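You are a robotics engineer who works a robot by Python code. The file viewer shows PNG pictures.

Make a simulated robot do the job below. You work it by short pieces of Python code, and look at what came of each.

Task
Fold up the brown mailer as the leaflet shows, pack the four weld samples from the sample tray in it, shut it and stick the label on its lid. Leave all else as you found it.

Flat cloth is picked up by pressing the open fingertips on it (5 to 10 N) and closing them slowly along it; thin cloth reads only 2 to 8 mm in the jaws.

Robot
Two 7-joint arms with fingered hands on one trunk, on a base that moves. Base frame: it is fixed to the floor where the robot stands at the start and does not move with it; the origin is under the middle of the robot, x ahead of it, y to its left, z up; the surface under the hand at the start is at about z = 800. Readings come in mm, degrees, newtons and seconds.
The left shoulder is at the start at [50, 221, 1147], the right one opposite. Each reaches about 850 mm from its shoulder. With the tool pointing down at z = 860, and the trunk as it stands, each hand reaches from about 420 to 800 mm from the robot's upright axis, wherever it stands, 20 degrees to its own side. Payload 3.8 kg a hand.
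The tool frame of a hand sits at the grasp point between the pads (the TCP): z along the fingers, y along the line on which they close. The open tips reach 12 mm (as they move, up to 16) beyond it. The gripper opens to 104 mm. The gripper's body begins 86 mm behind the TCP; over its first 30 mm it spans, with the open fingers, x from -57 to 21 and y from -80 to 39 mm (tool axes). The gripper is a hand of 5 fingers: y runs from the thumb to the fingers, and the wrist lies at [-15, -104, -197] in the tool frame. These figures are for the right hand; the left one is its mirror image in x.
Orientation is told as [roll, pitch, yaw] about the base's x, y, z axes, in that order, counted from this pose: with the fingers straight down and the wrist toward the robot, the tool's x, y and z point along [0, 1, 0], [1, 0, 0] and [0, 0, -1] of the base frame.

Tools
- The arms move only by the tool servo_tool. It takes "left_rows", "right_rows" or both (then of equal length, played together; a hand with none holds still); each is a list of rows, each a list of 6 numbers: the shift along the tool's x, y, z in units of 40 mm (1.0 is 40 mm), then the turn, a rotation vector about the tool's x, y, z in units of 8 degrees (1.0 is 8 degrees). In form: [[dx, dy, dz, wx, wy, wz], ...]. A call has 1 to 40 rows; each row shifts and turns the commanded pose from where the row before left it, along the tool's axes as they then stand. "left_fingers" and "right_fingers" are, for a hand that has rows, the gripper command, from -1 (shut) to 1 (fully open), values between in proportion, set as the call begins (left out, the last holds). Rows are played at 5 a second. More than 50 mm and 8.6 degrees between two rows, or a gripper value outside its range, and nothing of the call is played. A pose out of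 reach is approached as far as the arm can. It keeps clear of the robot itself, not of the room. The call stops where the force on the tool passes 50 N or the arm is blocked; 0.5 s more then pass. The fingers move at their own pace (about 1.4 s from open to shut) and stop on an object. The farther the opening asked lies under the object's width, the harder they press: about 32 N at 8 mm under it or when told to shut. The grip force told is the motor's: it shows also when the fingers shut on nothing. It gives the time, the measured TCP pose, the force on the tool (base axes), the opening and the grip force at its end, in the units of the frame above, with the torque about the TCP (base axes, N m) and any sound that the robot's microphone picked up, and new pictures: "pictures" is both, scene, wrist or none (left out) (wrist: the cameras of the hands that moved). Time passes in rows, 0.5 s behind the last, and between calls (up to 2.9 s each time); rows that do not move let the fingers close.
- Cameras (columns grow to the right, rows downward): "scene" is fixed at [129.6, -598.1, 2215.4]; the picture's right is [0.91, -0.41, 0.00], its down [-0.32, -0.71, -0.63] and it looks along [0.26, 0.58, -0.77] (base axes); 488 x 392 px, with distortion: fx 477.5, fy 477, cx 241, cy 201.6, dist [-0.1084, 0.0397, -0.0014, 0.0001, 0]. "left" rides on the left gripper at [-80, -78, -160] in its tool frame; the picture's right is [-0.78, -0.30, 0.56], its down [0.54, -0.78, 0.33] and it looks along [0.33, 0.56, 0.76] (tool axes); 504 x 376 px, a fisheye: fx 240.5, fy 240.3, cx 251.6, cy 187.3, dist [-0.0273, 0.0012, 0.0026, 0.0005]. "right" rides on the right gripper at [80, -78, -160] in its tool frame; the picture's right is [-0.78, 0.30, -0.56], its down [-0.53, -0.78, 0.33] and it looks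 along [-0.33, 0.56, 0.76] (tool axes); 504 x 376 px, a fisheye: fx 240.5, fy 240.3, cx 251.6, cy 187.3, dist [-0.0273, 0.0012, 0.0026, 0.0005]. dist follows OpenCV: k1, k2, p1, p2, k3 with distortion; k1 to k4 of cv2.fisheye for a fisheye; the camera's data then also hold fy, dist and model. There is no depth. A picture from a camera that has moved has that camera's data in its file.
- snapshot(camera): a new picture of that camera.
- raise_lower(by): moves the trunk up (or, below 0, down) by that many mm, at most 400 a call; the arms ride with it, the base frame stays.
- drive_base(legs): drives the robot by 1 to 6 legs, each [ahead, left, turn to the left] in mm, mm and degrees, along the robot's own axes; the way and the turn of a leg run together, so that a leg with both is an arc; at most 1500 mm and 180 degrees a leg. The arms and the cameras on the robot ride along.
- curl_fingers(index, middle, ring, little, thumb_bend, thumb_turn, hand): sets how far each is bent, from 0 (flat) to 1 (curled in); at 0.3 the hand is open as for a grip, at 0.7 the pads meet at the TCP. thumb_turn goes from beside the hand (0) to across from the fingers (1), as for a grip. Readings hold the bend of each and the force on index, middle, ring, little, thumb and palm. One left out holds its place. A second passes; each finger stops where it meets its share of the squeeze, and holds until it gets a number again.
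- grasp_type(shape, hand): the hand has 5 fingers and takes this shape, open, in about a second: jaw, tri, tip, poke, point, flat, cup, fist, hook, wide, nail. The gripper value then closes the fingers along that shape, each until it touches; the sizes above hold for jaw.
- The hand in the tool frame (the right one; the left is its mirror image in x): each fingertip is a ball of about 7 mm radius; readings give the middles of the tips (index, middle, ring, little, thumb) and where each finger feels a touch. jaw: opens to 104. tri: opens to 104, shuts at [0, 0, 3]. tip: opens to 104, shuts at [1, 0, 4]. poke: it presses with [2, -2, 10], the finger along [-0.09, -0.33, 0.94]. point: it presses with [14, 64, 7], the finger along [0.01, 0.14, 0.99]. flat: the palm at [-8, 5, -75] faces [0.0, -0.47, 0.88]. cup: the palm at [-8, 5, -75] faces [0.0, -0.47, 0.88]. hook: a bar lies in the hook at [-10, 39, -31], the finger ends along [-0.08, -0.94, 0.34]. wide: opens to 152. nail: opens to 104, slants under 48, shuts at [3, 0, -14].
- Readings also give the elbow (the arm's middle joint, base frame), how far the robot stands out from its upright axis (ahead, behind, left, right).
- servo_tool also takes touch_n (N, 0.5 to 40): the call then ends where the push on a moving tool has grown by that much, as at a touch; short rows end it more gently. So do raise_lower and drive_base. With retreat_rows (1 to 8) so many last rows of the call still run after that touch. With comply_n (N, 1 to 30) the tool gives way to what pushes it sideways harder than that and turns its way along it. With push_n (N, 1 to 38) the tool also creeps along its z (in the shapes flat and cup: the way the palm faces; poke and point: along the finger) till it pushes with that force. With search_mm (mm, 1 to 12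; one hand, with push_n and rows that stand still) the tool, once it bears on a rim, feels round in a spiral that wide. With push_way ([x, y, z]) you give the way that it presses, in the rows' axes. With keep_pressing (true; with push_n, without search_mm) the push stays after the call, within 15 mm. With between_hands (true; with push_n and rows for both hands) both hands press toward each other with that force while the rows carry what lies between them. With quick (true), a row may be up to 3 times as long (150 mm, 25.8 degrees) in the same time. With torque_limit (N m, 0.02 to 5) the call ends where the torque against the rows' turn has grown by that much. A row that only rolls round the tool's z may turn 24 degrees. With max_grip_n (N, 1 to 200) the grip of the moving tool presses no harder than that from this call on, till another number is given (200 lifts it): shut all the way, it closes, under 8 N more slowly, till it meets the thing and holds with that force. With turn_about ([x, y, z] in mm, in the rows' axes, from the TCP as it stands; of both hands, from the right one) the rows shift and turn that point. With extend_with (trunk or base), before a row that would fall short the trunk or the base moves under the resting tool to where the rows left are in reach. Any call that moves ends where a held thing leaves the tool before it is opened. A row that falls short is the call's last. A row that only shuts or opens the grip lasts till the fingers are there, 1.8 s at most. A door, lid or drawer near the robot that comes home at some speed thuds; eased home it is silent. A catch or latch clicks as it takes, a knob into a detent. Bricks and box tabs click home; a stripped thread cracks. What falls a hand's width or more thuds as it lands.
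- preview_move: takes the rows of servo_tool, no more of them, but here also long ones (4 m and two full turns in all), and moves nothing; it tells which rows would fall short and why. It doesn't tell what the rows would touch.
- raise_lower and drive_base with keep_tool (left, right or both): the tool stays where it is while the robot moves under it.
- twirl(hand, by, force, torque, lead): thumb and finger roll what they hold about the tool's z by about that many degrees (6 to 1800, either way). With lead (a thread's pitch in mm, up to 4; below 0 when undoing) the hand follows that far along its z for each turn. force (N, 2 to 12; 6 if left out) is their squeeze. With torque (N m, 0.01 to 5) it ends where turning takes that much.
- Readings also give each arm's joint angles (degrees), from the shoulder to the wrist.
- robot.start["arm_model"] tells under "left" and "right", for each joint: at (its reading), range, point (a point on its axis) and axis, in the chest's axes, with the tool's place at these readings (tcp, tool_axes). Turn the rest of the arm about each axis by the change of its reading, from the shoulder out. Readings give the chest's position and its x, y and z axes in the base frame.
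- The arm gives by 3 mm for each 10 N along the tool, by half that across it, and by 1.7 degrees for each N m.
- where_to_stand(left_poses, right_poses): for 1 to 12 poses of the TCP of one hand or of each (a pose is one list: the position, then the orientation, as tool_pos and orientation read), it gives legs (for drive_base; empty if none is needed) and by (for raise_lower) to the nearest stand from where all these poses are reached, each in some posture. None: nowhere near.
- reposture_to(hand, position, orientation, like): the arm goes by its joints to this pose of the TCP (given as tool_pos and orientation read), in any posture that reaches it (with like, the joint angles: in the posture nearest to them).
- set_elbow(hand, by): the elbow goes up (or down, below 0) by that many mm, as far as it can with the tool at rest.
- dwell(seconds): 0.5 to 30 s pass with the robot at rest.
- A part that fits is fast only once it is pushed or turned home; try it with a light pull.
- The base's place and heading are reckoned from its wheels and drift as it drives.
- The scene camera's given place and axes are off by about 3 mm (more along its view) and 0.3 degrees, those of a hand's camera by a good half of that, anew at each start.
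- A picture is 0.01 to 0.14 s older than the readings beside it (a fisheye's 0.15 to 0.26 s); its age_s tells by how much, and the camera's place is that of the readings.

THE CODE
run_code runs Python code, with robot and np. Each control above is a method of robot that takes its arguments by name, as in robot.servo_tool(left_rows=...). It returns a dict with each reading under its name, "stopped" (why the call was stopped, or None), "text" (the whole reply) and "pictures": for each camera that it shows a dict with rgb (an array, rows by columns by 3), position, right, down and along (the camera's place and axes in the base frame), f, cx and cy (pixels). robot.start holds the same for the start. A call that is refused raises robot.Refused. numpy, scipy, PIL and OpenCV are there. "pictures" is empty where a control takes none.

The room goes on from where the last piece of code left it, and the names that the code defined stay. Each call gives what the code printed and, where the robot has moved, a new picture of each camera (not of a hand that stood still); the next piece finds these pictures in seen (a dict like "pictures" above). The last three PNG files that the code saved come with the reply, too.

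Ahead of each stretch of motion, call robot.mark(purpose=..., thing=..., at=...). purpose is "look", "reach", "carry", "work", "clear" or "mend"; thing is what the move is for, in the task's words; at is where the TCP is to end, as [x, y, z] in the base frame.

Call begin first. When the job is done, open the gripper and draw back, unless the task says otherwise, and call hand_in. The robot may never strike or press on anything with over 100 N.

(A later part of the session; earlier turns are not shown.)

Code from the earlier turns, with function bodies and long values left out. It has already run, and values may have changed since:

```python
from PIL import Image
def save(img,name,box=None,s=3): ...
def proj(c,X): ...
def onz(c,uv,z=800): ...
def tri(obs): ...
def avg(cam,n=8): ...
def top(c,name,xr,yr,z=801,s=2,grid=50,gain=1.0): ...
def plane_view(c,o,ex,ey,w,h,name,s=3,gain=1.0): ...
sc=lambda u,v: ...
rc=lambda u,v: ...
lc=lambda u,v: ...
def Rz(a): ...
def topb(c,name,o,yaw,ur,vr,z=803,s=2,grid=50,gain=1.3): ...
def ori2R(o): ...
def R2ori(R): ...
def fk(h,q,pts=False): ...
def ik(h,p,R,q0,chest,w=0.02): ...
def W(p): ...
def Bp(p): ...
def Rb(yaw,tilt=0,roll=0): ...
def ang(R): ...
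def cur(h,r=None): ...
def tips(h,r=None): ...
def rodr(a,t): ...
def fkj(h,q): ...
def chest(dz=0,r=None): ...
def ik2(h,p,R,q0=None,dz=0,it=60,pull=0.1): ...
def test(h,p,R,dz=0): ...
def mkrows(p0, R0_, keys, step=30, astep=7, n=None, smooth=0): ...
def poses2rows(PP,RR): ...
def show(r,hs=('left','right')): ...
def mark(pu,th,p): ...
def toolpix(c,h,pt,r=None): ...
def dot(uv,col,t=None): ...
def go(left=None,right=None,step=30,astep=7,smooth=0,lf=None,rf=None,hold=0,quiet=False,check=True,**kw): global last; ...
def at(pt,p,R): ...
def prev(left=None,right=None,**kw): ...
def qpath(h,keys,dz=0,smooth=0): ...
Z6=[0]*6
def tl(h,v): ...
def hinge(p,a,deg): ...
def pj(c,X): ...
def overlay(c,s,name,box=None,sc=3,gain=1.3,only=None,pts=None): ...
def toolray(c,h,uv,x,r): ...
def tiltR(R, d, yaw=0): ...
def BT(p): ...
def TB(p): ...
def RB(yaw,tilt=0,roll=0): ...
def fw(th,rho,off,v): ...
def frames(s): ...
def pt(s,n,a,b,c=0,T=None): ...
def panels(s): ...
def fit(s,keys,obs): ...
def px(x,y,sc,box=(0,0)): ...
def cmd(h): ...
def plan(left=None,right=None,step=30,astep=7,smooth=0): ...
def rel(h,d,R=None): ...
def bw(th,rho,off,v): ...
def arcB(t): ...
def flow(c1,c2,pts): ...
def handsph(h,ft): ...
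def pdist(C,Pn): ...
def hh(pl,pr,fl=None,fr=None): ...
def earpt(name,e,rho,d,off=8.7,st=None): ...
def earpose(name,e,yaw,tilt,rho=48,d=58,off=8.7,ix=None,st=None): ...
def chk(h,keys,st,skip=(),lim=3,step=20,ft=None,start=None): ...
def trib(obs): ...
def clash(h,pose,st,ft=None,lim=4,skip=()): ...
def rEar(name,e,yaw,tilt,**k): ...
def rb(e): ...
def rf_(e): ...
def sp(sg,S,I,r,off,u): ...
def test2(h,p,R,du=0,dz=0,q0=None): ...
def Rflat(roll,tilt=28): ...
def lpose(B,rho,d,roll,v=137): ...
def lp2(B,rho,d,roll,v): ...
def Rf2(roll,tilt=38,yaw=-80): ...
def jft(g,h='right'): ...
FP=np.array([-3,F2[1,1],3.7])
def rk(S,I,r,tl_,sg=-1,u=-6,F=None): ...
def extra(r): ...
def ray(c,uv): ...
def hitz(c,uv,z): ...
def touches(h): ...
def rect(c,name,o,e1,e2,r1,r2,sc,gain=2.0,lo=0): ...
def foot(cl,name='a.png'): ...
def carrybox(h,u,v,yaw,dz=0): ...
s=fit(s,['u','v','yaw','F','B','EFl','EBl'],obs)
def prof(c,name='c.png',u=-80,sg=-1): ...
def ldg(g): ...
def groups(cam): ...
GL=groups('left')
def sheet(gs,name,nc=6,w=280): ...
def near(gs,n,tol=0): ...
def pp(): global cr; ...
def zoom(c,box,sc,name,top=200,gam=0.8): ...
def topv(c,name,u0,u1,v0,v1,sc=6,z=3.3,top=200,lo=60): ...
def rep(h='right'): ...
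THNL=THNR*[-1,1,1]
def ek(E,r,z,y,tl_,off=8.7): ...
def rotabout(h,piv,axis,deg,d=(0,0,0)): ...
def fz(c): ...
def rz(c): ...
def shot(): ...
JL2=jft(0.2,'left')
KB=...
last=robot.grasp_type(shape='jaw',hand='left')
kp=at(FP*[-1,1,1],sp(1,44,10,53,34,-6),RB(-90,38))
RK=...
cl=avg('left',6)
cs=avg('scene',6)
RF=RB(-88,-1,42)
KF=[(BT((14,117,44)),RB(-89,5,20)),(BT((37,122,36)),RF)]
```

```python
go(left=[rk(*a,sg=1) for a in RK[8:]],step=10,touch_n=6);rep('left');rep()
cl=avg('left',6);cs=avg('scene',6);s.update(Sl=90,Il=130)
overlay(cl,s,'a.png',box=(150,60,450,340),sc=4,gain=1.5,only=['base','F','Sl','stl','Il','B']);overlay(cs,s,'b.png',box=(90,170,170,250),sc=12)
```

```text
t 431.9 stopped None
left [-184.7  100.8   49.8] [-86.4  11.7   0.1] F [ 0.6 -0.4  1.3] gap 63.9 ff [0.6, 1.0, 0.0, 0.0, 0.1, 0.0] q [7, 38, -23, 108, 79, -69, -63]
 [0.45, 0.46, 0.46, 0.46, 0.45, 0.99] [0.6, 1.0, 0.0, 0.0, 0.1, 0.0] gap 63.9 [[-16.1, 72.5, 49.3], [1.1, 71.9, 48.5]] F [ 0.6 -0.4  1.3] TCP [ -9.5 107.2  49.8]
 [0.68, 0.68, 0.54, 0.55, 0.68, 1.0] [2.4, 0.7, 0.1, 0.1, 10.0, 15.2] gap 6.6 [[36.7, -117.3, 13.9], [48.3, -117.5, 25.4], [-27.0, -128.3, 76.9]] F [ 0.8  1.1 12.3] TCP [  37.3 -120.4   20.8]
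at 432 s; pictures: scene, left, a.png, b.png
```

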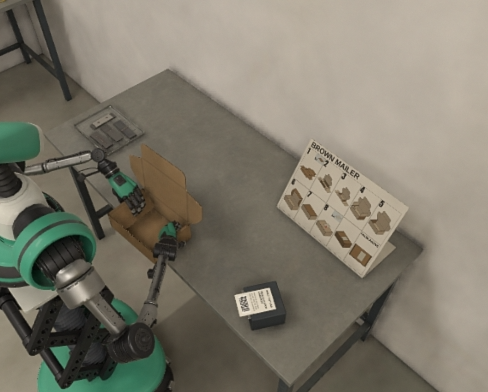

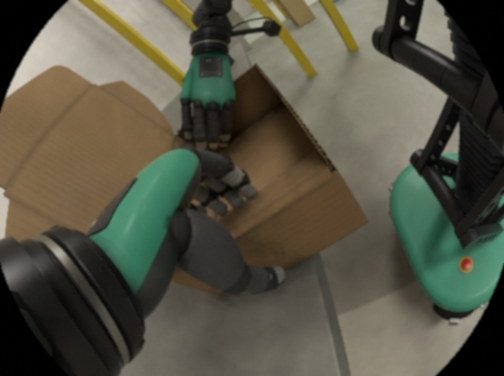

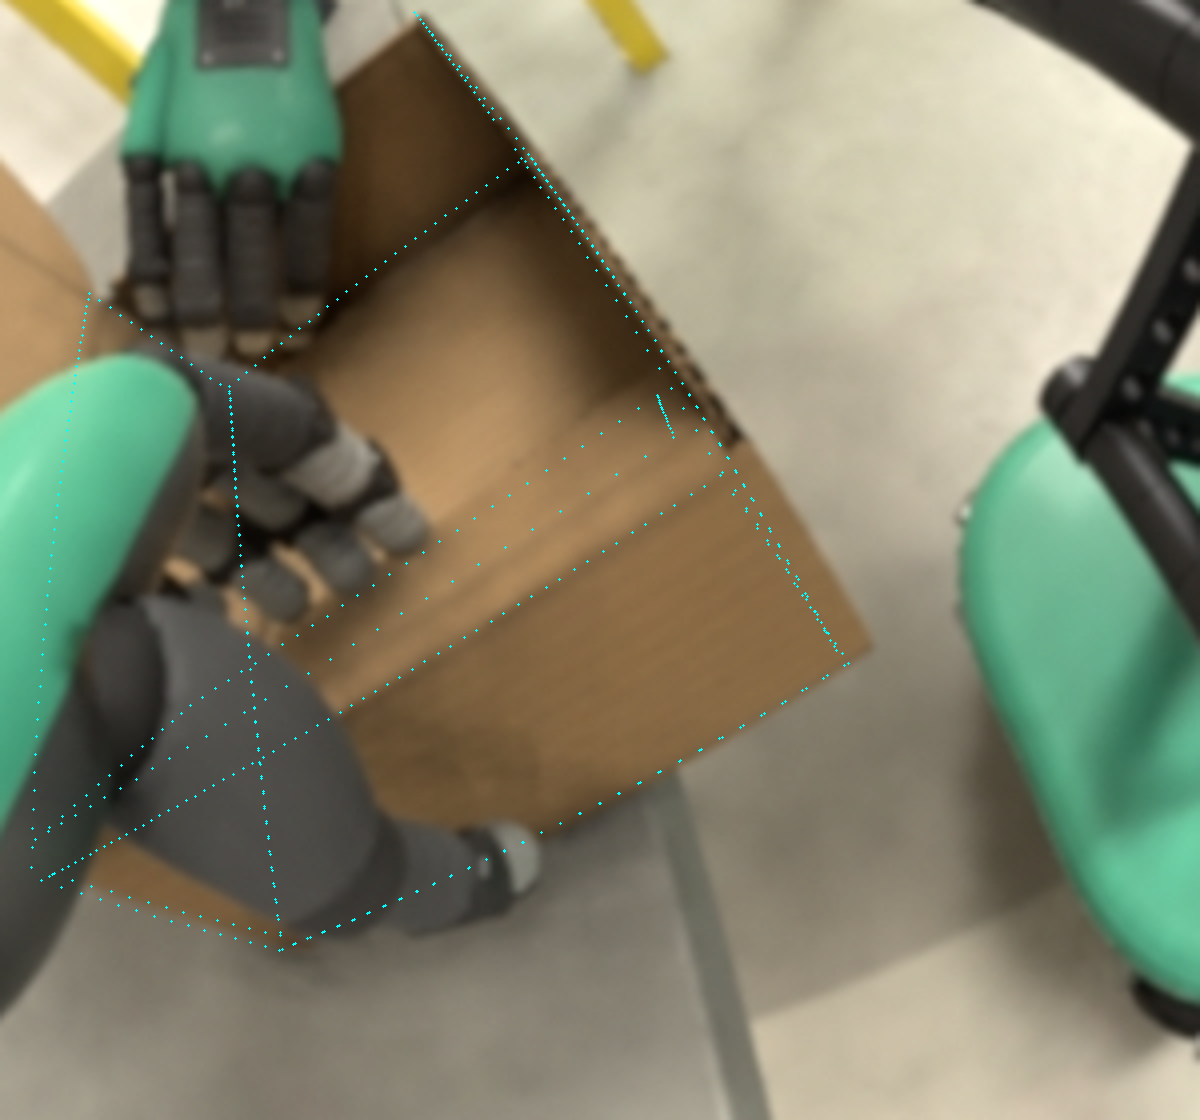

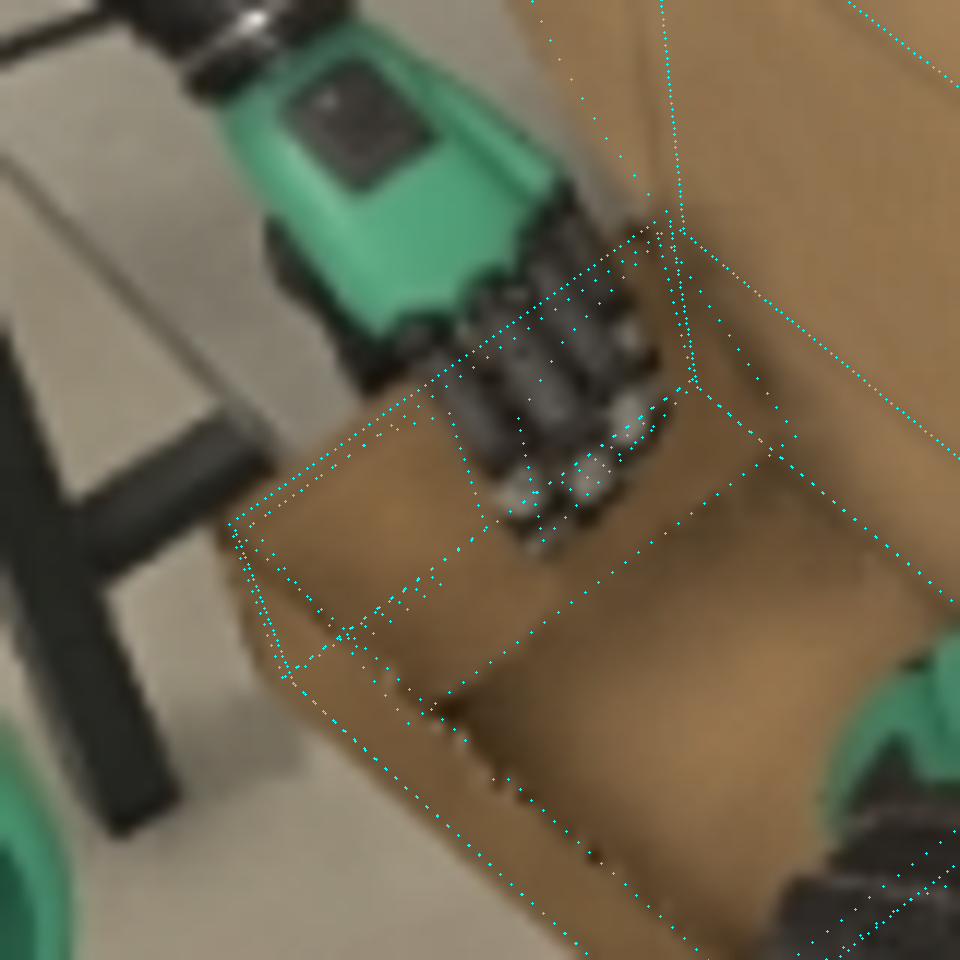

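```python
b4=(150,60)
t=fit(s,['u','v','yaw'],[(cl,px(873,648,4,b4),('base',-82,126.5,-1)),(cl,px(420,15,4,b4),('F',-157.5,-122,0)),(cl,px(285,955,4,b4),('base',81,126.5,-1)),(cl,px(745,440,4,b4),('Sl',-82,201,-1))])
s.update(t)
RF=RB(-88,-1,42)
KF=[(BT((14,115,44)),RB(-89,5,20)),(BT((37,121,35)),RF)]
go(left=KF,step=10,astep=6);rep('left')
last=robot.servo_tool(left_rows=[Z6]*6,left_fingers=-0.72,max_grip_n=12);rep('left');rep()
cl=avg('left',6);s.update(Il=170);overlay(cl,s,'a.png',sc=2.5,gain=1.5,only=['base','F','Sl','stl','B'])
```

```text
{'u': -171.0, 'v': -7.3, 'yaw': 4.9} res [-1.6, -0.9, -1.3, -0.7, 3.7, -1.4, 0.4, 2.1]
t 433.8 stopped None
left [-146.   118.2   35. ] [-82.9  -1.1  41.9] F [-1.9 -2.1  1.1] gap 63.3 ff [2.1, 0.0, 0.1, 0.0, 0.0, 0.0] q [-10, 38, -24, 121, 32, -38, -63]
 [0.46, 0.46, 0.46, 0.46, 0.45, 0.99] [2.1, 0.0, 0.1, 0.0, 0.0, 0.0] gap 63.3 [[35.6, 90.3, 25.2]] F [-1.9 -2.1  1.1] TCP [ 35.6 122.9  35. ]
 [0.56, 0.59, 0.61, 0.61, 0.63, 1.0] [1.4, 2.9, 0.2, 0.0, 6.4, 0.0] gap 28.4 [[36.1, 102.3, 26.7], [48.9, 105.9, 37.6], [37.1, 128.9, 34.3]] F [-0.1 -0.7  0.4] TCP [ 37.3 122.2  34.9]
 [0.68, 0.68, 0.54, 0.55, 0.68, 1.0] [2.4, 0.5, 0.0, 0.1, 10.3, 15.1] gap 6.6 [[37.3, -116.8, 13.5], [47.9, -118.2, 24.8], [-26.9, -126.6, 76.2]] F [ 0.3  1.2 12.1] TCP [  37.2 -119.8   20.8]
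at 436 s; pictures: scene, left, a.png
```

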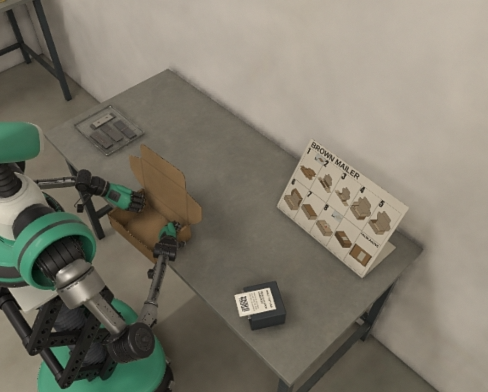

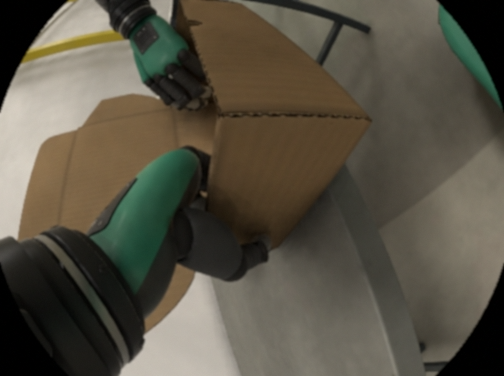

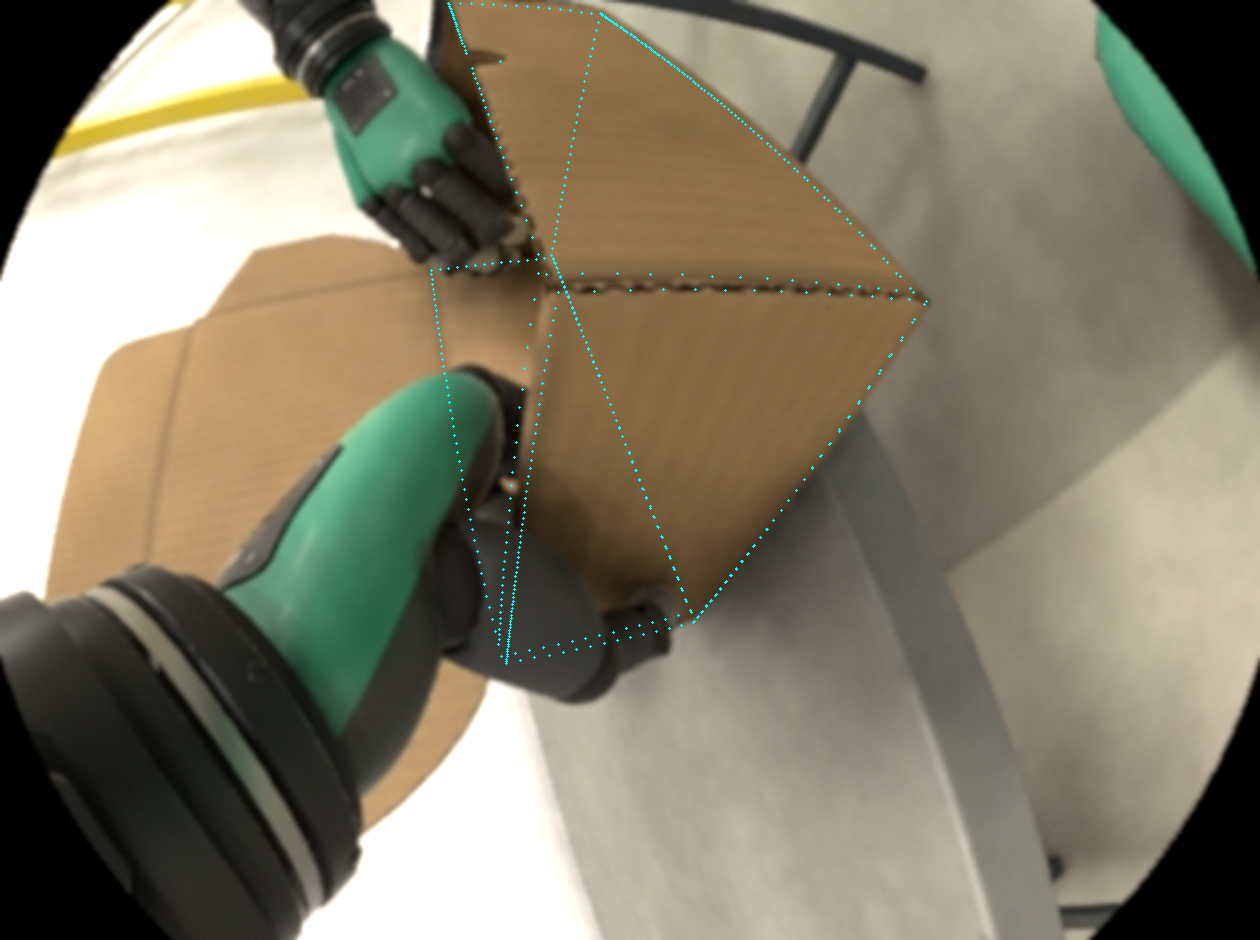

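```python
def lz(c):
    rect(c,'t.png',(-81,0,0),(0,-1.0,0),(0,0,1),(-140,-112),(68,86),20,gain=1.6);return np.array(Image.open('t.png'))
A=[lz(avg('left',6))]
for i in range(2):
    last=robot.servo_tool(left_rows=[Z6]*3,left_fingers=-0.8,max_grip_n=18);rep('left');A.append(lz(avg('left',6)))
    if extra(last): break
Image.fromarray(np.hstack(A)).save('a.png')
```

```text
[0.57, 0.59, 0.62, 0.61, 0.63, 1.0] [5.4, 4.8, 1.0, 0.0, 14.1, 0.0] gap 26.0 [[37.2, 102.4, 26.9], [48.6, 106.1, 38.0], [57.9, 110.5, 51.6], [37.0, 128.4, 33.7]] F [-0.1  2.4  0. ] TCP [ 37.2 122.3  34.9]
 [0.57, 0.59, 0.63, 0.61, 0.63, 1.0] [5.2, 4.7, 1.4, 0.0, 13.9, 0.1] gap 25.4 [[35.6, 102.3, 26.2], [49.4, 106.8, 38.6], [57.6, 110.7, 51.2], [35.7, 128.3, 33.4]] F [-0.   2.1  0.2] TCP [ 37.2 122.3  35. ]
at 438 s; pictures: scene, t.png, a.png
```

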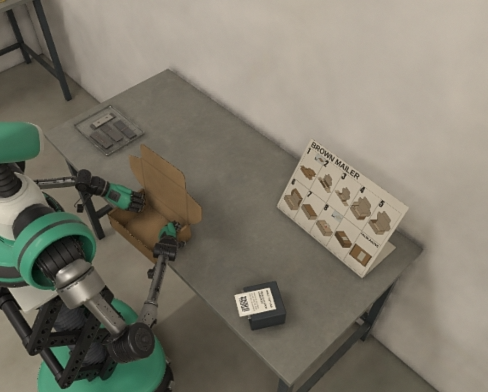

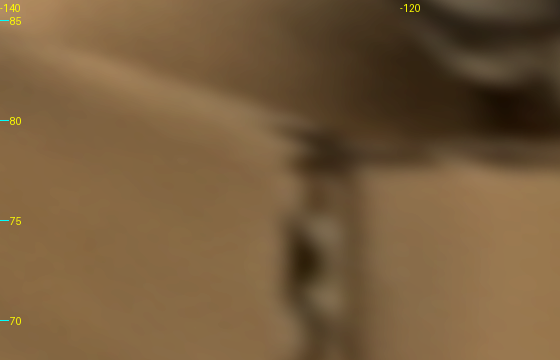

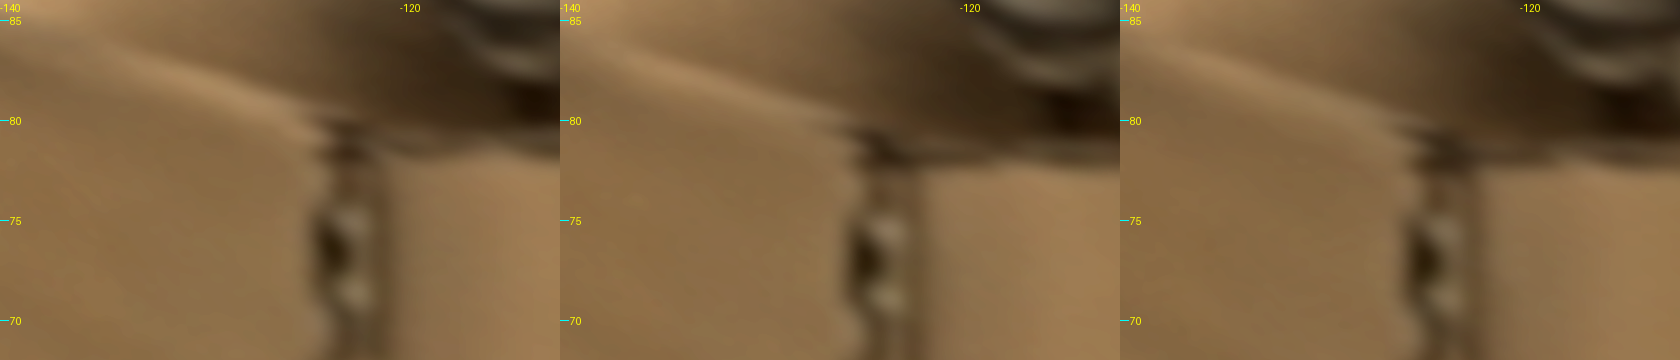

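```python
ax=Rz(s['yaw'])@[1,0,0]
go(left=[rotabout('left',BT((37,129,34)),ax,-6)],astep=1.5,lf=-0.8,max_grip_n=28,hold=2,quiet=True);rep('left');A=[lz(avg('left',6))];print(ang(cur('left')[1]))
Image.fromarray(np.hstack(A)).save('a.png')
```

```text
[0.63, 0.62, 0.63, 0.62, 0.66, 1.0] [4.5, 5.5, 4.3, 0.0, 21.4, 0.1] gap 19.9 [[34.3, 109.4, 29.9], [47.8, 110.4, 40.4], [58.3, 112.7, 54.9], [36.5, 126.0, 34.8]] F [0.4 6.7 0.3] TCP [ 36.5 122.9  35.1]
[-83.    4.6  41.5]
at 440 s; pictures: scene, left, t.png, a.png
```

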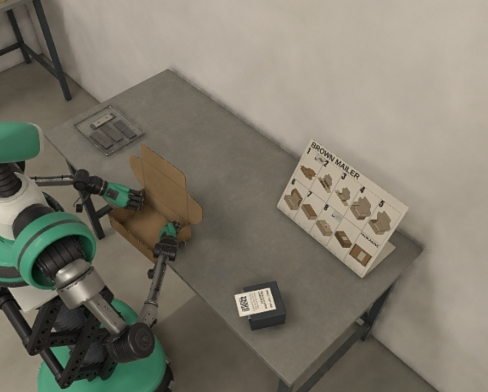

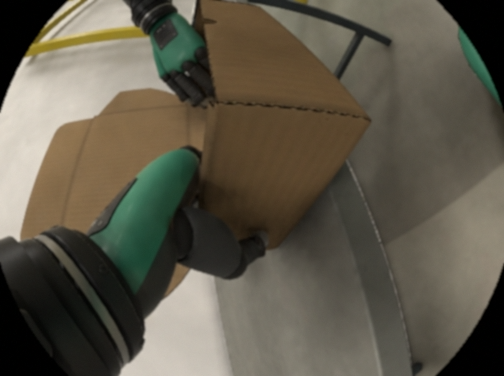

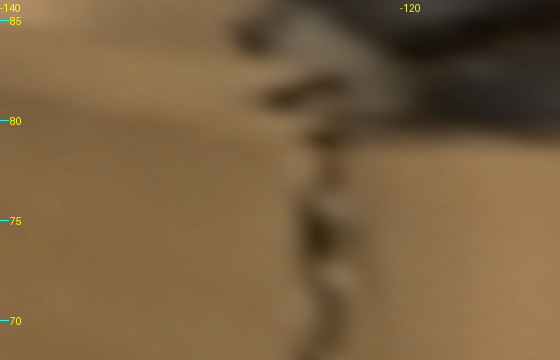

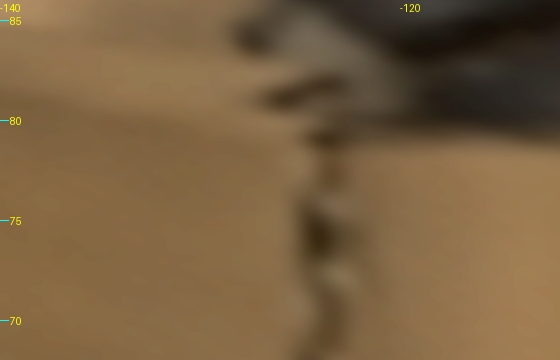

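```python
go(left=[rel('left',Rz(s['yaw'])@[0,3,0])],step=1,lf=-0.83,max_grip_n=32,hold=2,quiet=True);rep('left');A=[lz(avg('left',6))];print(last['left_fingertips'],last['left_gripper_force'])
Image.fromarray(np.hstack(A)).save('a.png')
```

```text
[0.67, 0.64, 0.63, 0.63, 0.68, 1.0] [6.1, 6.8, 3.9, 1.4, 20.7, 0.1] gap 14.7 [[33.9, 116.0, 29.4], [47.6, 117.1, 40.5], [58.5, 115.3, 54.0], [60.9, 116.8, 73.1], [36.0, 124.9, 33.8]] F [-0.7  3.1 -0.5] TCP [ 36.7 125.7  34.3]
[[-5.6, 14.6, 1.7], [12.3, 14.9, 2.8], [27.2, 16.7, -0.2], [43.3, 18.4, -11.6], [-1.7, -4.8, -0.2]] 25.2
at 441 s; pictures: scene, left, t.png, a.png
```

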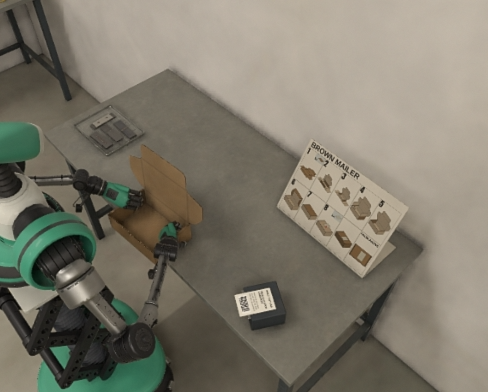

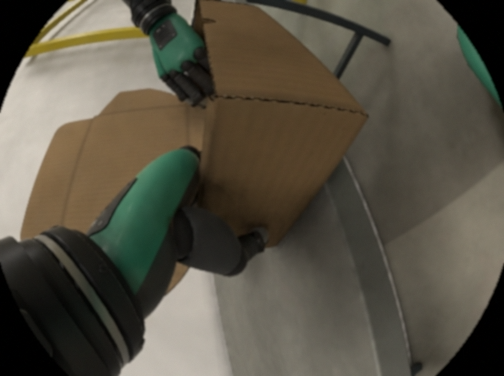

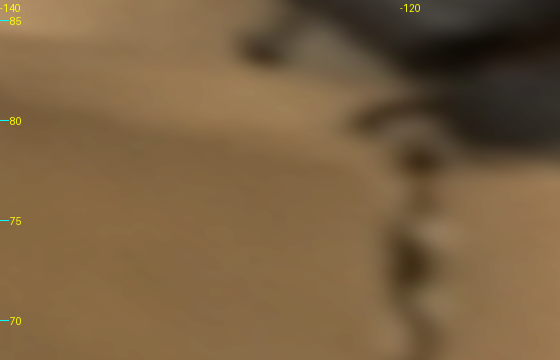

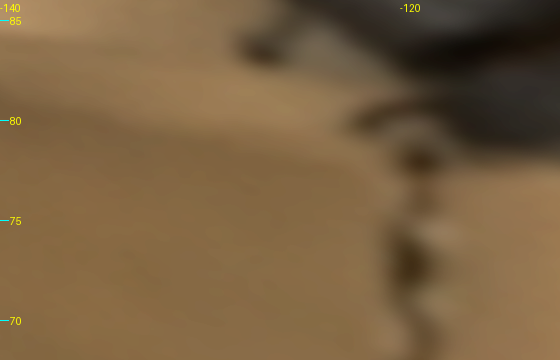

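```python
mark('work','left inner wall: tabs into the slots',BT((37,122,24)))
last=robot.servo_tool(left_rows=[Z6]*2,left_fingers=-0.76,max_grip_n=8);rep('left')
go(left=[rotabout('left',BT((37,120.5,32)),ax,6,(0,0,-6))],astep=2,step=2,hold=1,quiet=True);rep('left')
A=[lz(avg('left',6))]
for i in range(4):
    if last['left_finger forces'][5]>9 or extra(last): break
    go(left=[rel('left',(0,0,-4))],step=2,hold=1,quiet=True);rep('left');A.append(lz(avg('left',6)))
Image.fromarray(np.hstack(A[-3:])).save('a.png')
```

```text
[0.64, 0.64, 0.63, 0.63, 0.66, 1.0] [0.0, 1.9, 2.2, 1.1, 5.7, 0.0] gap 15.4 [[47.0, 116.5, 41.3], [56.7, 116.4, 54.4], [60.0, 116.2, 74.3], [36.6, 126.1, 32.8]] F [-1.   1.3  0.2] TCP [ 35.4 125.2  35.1]
['heard: click, click'] [0.64, 0.65, 0.65, 0.65, 0.66, 1.0] [0.0, 2.1, 0.5, 0.0, 6.1, 0.0] gap 14.5 [[48.4, 116.1, 39.3], [56.3, 115.6, 50.8], [35.6, 125.6, 32.1]] F [-1.5  3.1  4.1] TCP [ 36.  123.8  33.5]
at 443 s; pictures: scene, left, t.png, a.png
```

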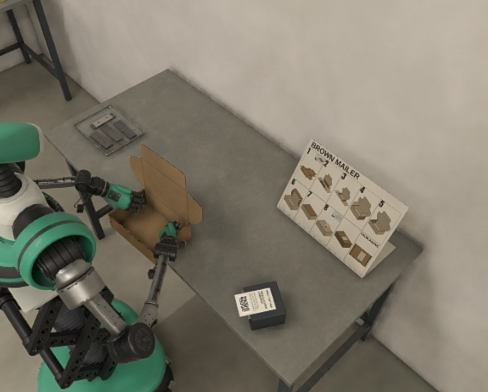

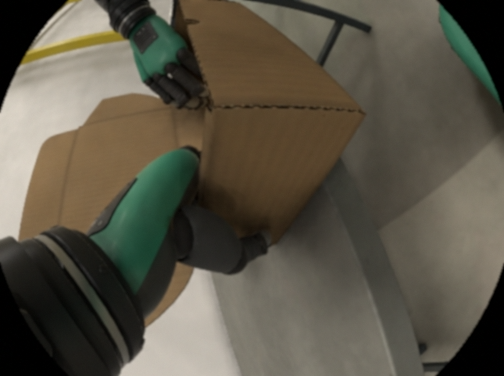

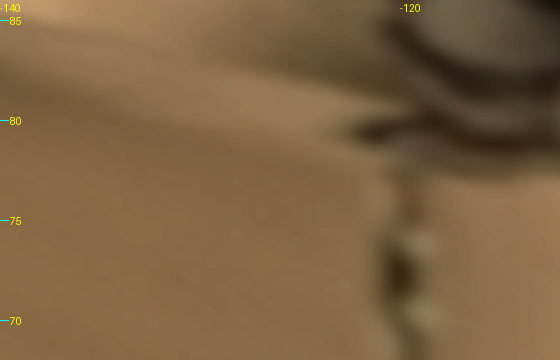

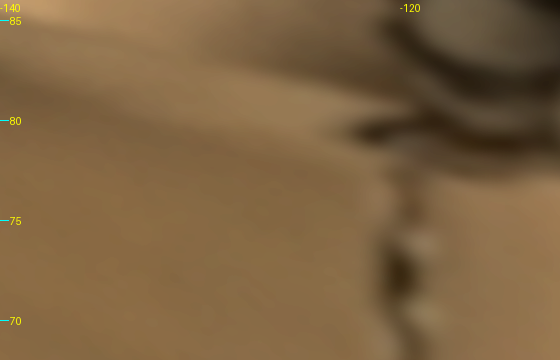

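```python
s.update(Il=180,Ir=180,EBl=90,EBr=90,EFl=90,EFr=90)
cs=avg('scene',30)
topv(cs,'a.png',-110,160,410,750,sc=4,z=8,top=170,lo=20);
overlay(cs,s,'b.png',box=(70,110,270,310),sc=5)
cT=ldg(near(GL,27));topv(cT,'c.png',-110,160,410,750,sc=4,z=8,top=190,lo=20);print(Bp(cT['position']))
```

```text
[-216.34222111  353.63016467  355.2       ]
at 443 s; pictures: a.png, b.png, c.png
```

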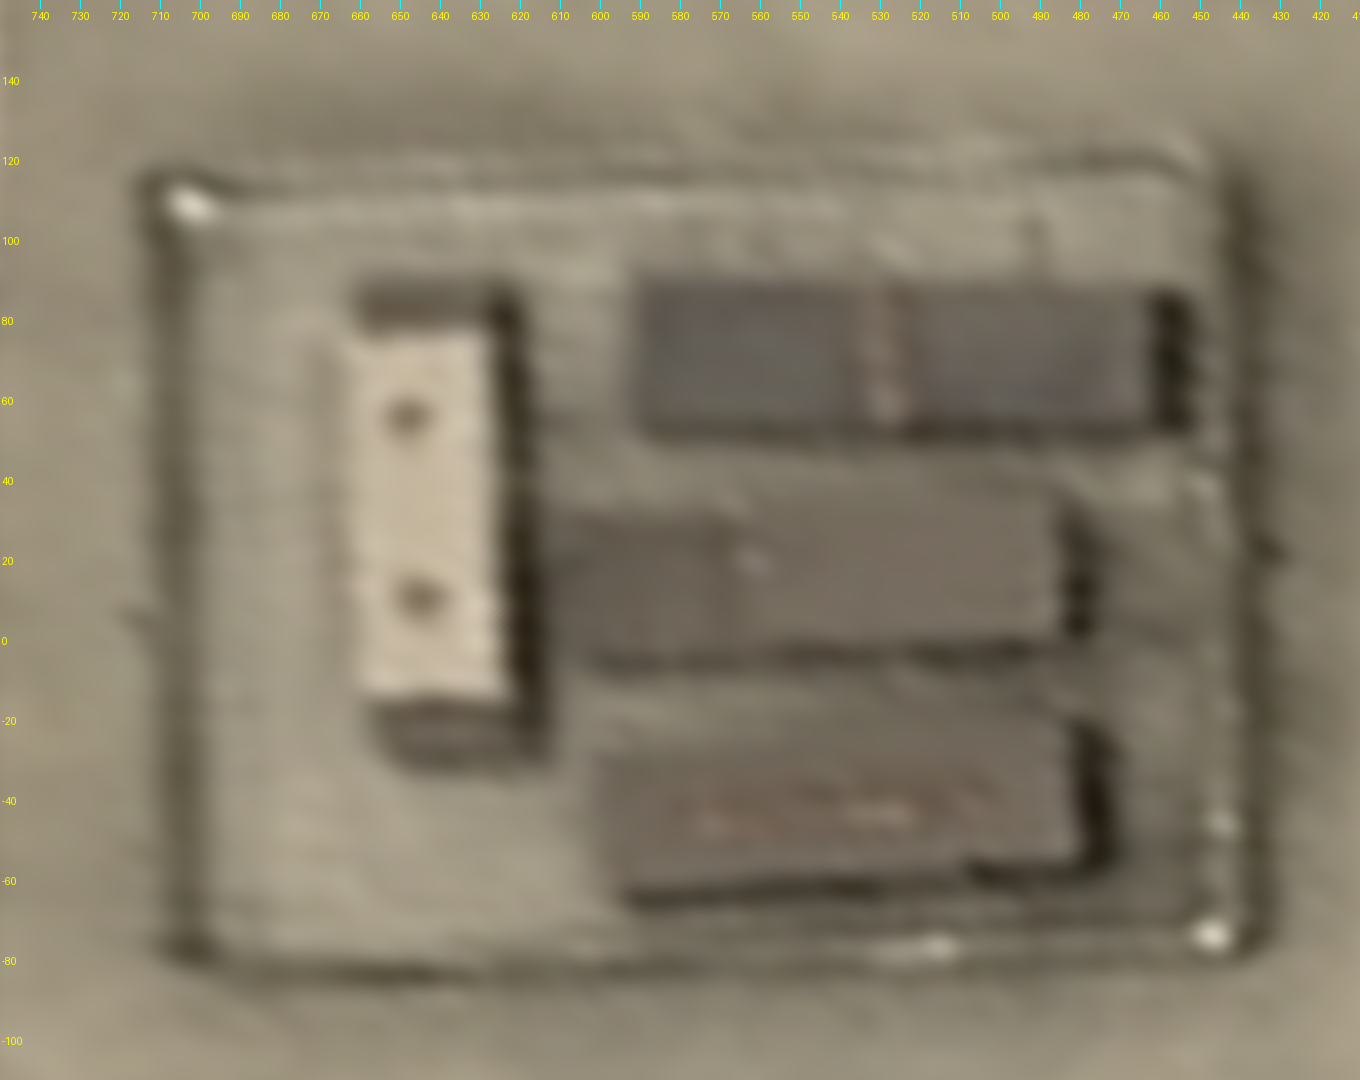

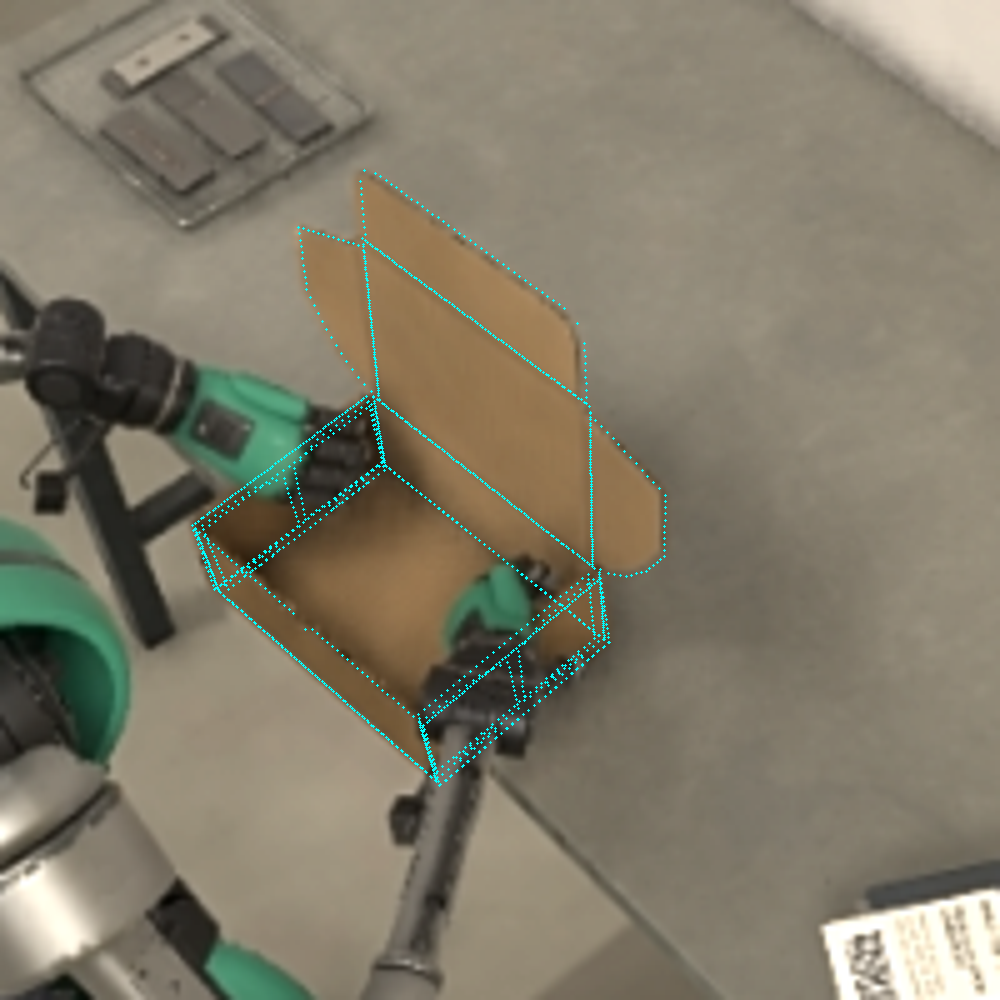

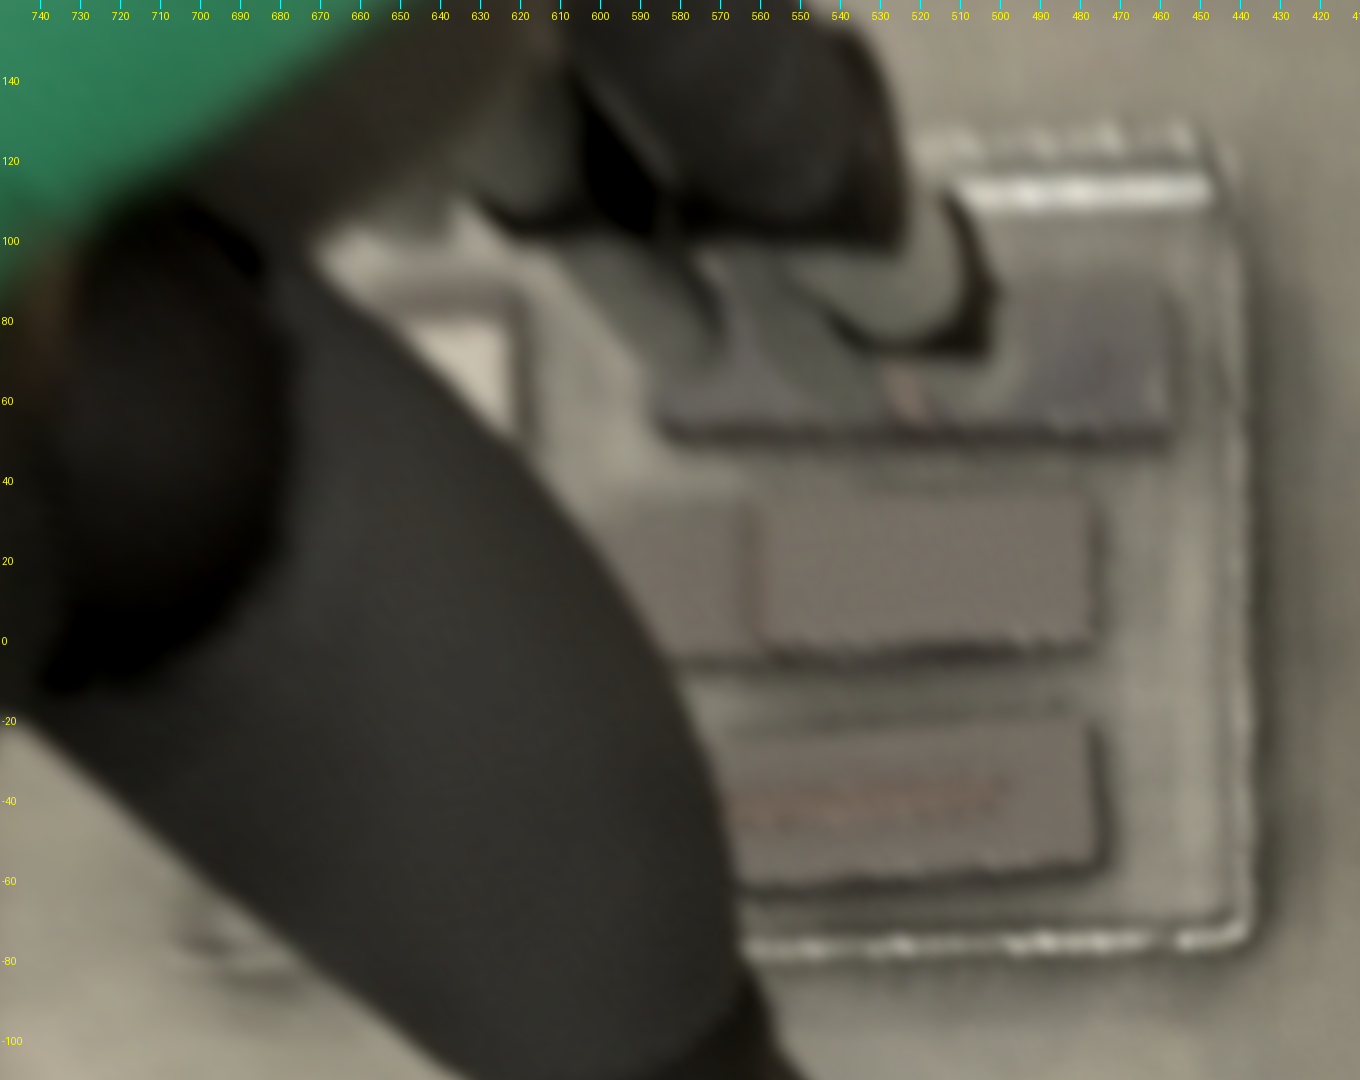

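```python
print(last['robot x, y, heading'],Bp([*last['robot x, y, heading'][:2],800]),Bp(last['chest position']))
for dv,du,dz in ((230,0,-50),(260,20,-50),(260,20,0)):
    print('--',dv,du,dz)
    o=np.array([-du,-dv,0])
    for p,R in (((70,523,12),Rb(0)),((-42,535,12),Rb(-3)),((30,642,12),Rb(-90,0,30)),((30,642,12),Rb(-90,0,0)),((30,642,12),Rb(90,0,0))):
        test2('left',np.array(p)+o,R,dz=dz)
    test2('left',np.array((-100,dv-30,15))+o,Rb(-90,0,10),dz=dz)
    test2('right',np.array((-166,-463,78))+o,Rb(-29,55),dz=dz)
```

```text
[-99.0, 347.4, 18.1] [-541.58167626   -0.90991319    0.        ] [-564.25657363   -1.15287228  454.5       ]
-- 230 0 -50
left [ 70 293  12] [ 0. -0.  0.] du 0 dz -50 err 0 [ 31.  16.  -4.  74.  17. -65.  -0.] elbow [-361.  297.  170.] wrist [-34. 308. 209.] d532
left [-42 305  12] [-3. -0.  0.] du 0 dz -50 err 0 [  8.  23.   2. 102.  23. -70.   1.] elbow [-467.  334.  138.] wrist [-146.  325.  209.] d436
left [ 30 412  12] [-90.  -0.  30.] du 0 dz -50 err 0 [  39.   31.    7.   47.   66.  -83. -128.] elbow [-349.  371.  220.] wrist [-56. 517. 190.] d593
left [ 30 412  12] [-90.  -0.   0.] du 0 dz -50 err 36 [  63.   29.   -9.   19.   54.  -94. -116.] elbow [-283.  354.  300.] wrist [  5. 495. 225.] d621
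left [ 30 412  12] [90. -0.  0.] du 0 dz -50 err 0 [ 43.  10.   1.  55. -30. -91.  81.] elbow [-312.  269.  204.] wrist [ 15. 308. 209.] d578
left [-100  -30   15] [-90.  -0.  10.] du 0 dz -50 err 0 [ 26.  11. -34.  94.  47. -77. -56.] elbow [-385.  257.  146.] wrist [-119.   75.  212.] d469
right [-166 -693   78] [-29.  55.   0.] du 0 dz -50 err 0 [-22.  30.  39.  83.  -7.  13.  45.] elbow [-608. -384.  171.] wrist [-367. -599.  106.] d505
-- 260 20 -50
left [ 50 263  12] [ 0. -0.  0.] du 0 dz -50 err 0 [ 27.  15.  -6.  81.  14. -67.   4.] elbow [-379.  291.  157.] wrist [-54. 278. 209.] d510
left [-62 275  12] [-3. -0.  0.] du 0 dz -50 err 0 [  4.  22.  -0. 108.  20. -71.   5.] elbow [-484.  327.  132.] wrist [-166.  295.  209.] d413
left [ 10 382  12] [-90.  -0.  30.] du 0 dz -50 err 0 [  29.   31.    6.   62.   69.  -82. -120.] elbow [-384.  371.  193.] wrist [-76. 487. 190.] d562
left [ 10 382  12] [-90.  -0.   0.] du 0 dz -50 err 13 [  62.   26.   -2.   19.   48.  -95. -115.] elbow [-280.  344.  294.] wrist [ 10. 479. 215.] d621
left [ 10 382  12] [90. -0.  0.] du 0 dz -50 err 0 [ 37.   6.   2.  65. -33. -95.  81.] elbow [-332.  251.  182.] wrist [ -5. 278. 209.] d555
left [-120  -30   15] [-90.  -0.  10.] du 0 dz -50 err 0 [ 23.  13. -35.  98.  46. -77. -54.] elbow [-398.  266.  141.] wrist [-139.   75.  212.] d452
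right [-186 -723   78] [-29.  55.   0.] du 0 dz -50 err 0 [-23.  34.  41.  77.  -6.  18.  47.] elbow [-610. -400.  184.] wrist [-387. -629.  106.] d522
-- 260 20 0
left [ 50 263  12] [ 0. -0.  0.] du 0 dz 0 err 0 [ 25.  13.  -5.  74.  13. -59.   2.] elbow [-384.  282.  202.] wrist [-54. 278. 209.] d531
left [-62 275  12] [-3. -0.  0.] du 0 dz 0 err 0 [  2.  19.  -0. 102.  18. -64.   2.] elbow [-493.  313.  176.] wrist [-166.  295.  209.] d438
left [ 10 382  12] [-90.  -0.  30.] du 0 dz 0 err 0 [  30.   28.    7.   52.   67.  -79. -128.] elbow [-375.  358.  240.] wrist [-76. 487. 190.] d583
left [ 10 382  12] [-90.  -0.   0.] du 0 dz 0 err 26 [  57.   26.   -6.   19.   53.  -90. -117.] elbow [-288.  342.  325.] wrist [ -3. 471. 222.] d621
left [ 10 382  12] [90. -0.  0.] du 0 dz 0 err 0 [ 37.   7.   0.  56. -31. -89.  86.] elbow [-333.  254.  232.] wrist [ -5. 278. 209.] d575
left [-120  -30   15] [-90.  -0.  10.] du 0 dz 0 err 0 [ 20.  11. -35.  92.  45. -71. -60.] elbow [-412.  257.  184.] wrist [-139.   75.  212.] d475
right [-186 -723   78] [-29.  55.   0.] du 0 dz 0 err 0 [-16.  32.  38.  66.  -7.  25.  43.] elbow [-585. -392.  220.] wrist [-387. -629.  106.] d552
at 443 s; pictures: none, as the robot has not moved
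```

```python
mark('carry','the brown mailer',[-70,345,35])
go(right=[rel('right',(0,0,12))],left=[rel('left',(0,0,3))],step=4,rf=-0.79,lf=-0.79,max_grip_n=10,hold=3,quiet=True);rep('right');rep('left')
print(cmd('left')[0],cmd('right')[0])
```

```text
[0.66, 0.67, 0.6, 0.6, 0.64, 1.0] [0.0, 0.0, 0.0, 0.1, 3.3, 2.4] gap 11.7 [[-29.5, -128.2, 83.4]] F [-0.  -1.4 -0.2] TCP [  37.7 -120.8   27.6]
 [0.65, 0.65, 0.64, 0.65, 0.67, 1.0] [0.3, 2.3, 0.9, 0.0, 5.4, 0.0] gap 12.9 [[34.9, 114.1, 28.4], [47.8, 114.9, 38.2], [57.7, 114.8, 51.3], [35.4, 124.9, 32.1]] F [0.5 2.1 0.9] TCP [ 36.2 123.6  34. ]
[-145.03745451  118.50249844   33.23797331] [-122.31318869 -125.7564078    27.57337492]
at 445 s; pictures: scene, right
```

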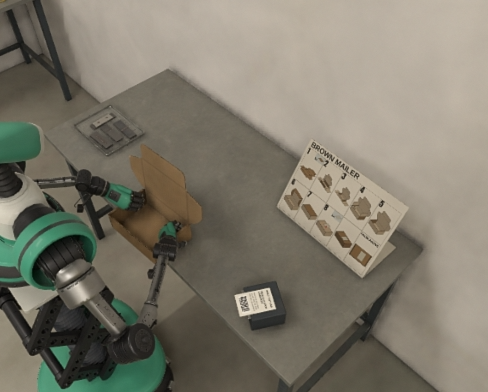

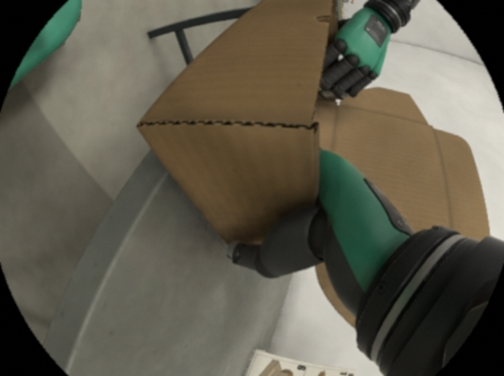

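```python
go(right=[rel('right',(0,-2,7))],step=4,rf=-0.9,max_grip_n=10,hold=3,quiet=True);rep('right')
ok=last['right_finger forces'][0]+last['right_finger forces'][1]>1.5
if ok:
    KL=[carrybox('left',-165,-8,4.5,5),carrybox('left',-108,-22,0,6)];KR=[carrybox('right',-165,-8,4.5,5),carrybox('right',-108,-22,0,6)]
    go(left=KL,right=KR,step=12,smooth=1,quiet=True);s.update(u=-108,v=-22,yaw=0);rep('right');rep('left')
cs=avg('scene',6);overlay(cs,s,'b.png',box=(70,110,270,310),sc=5)
```

```text
[0.7, 0.7, 0.69, 0.7, 0.65, 1.0] [4.0, 0.2, 2.9, 1.2, 8.2, 1.4] gap 7.7 [[38.1, -122.6, 27.0], [60.4, -121.6, 52.5], [63.4, -121.1, 71.2], [39.4, -131.8, 32.2]] F [ 0.1  0.6 -1.1] TCP [  39.7 -123.7   34.6]
 [0.7, 0.7, 0.69, 0.7, 0.65, 1.0] [3.6, 0.5, 3.3, 1.9, 8.2, 0.1] gap 7.7 [[38.2, -122.6, 34.7], [49.8, -121.9, 47.3], [61.2, -121.2, 60.4], [63.4, -120.7, 80.1], [39.8, -132.1, 40.7]] F [ 0.1  1.  -1.1] TCP [  39.5 -123.9   42. ]
 [0.63, 0.64, 0.64, 0.64, 0.68, 1.0] [0.0, 2.3, 0.7, 0.0, 2.1, 0.1] gap 12.2 [[47.8, 112.5, 43.2], [57.5, 113.9, 56.8], [37.1, 121.8, 36.6]] F [ 0.5 -0.8 -0.1] TCP [ 36.2 121.6  39.2]
at 449 s; pictures: scene, right, left, b.png
```

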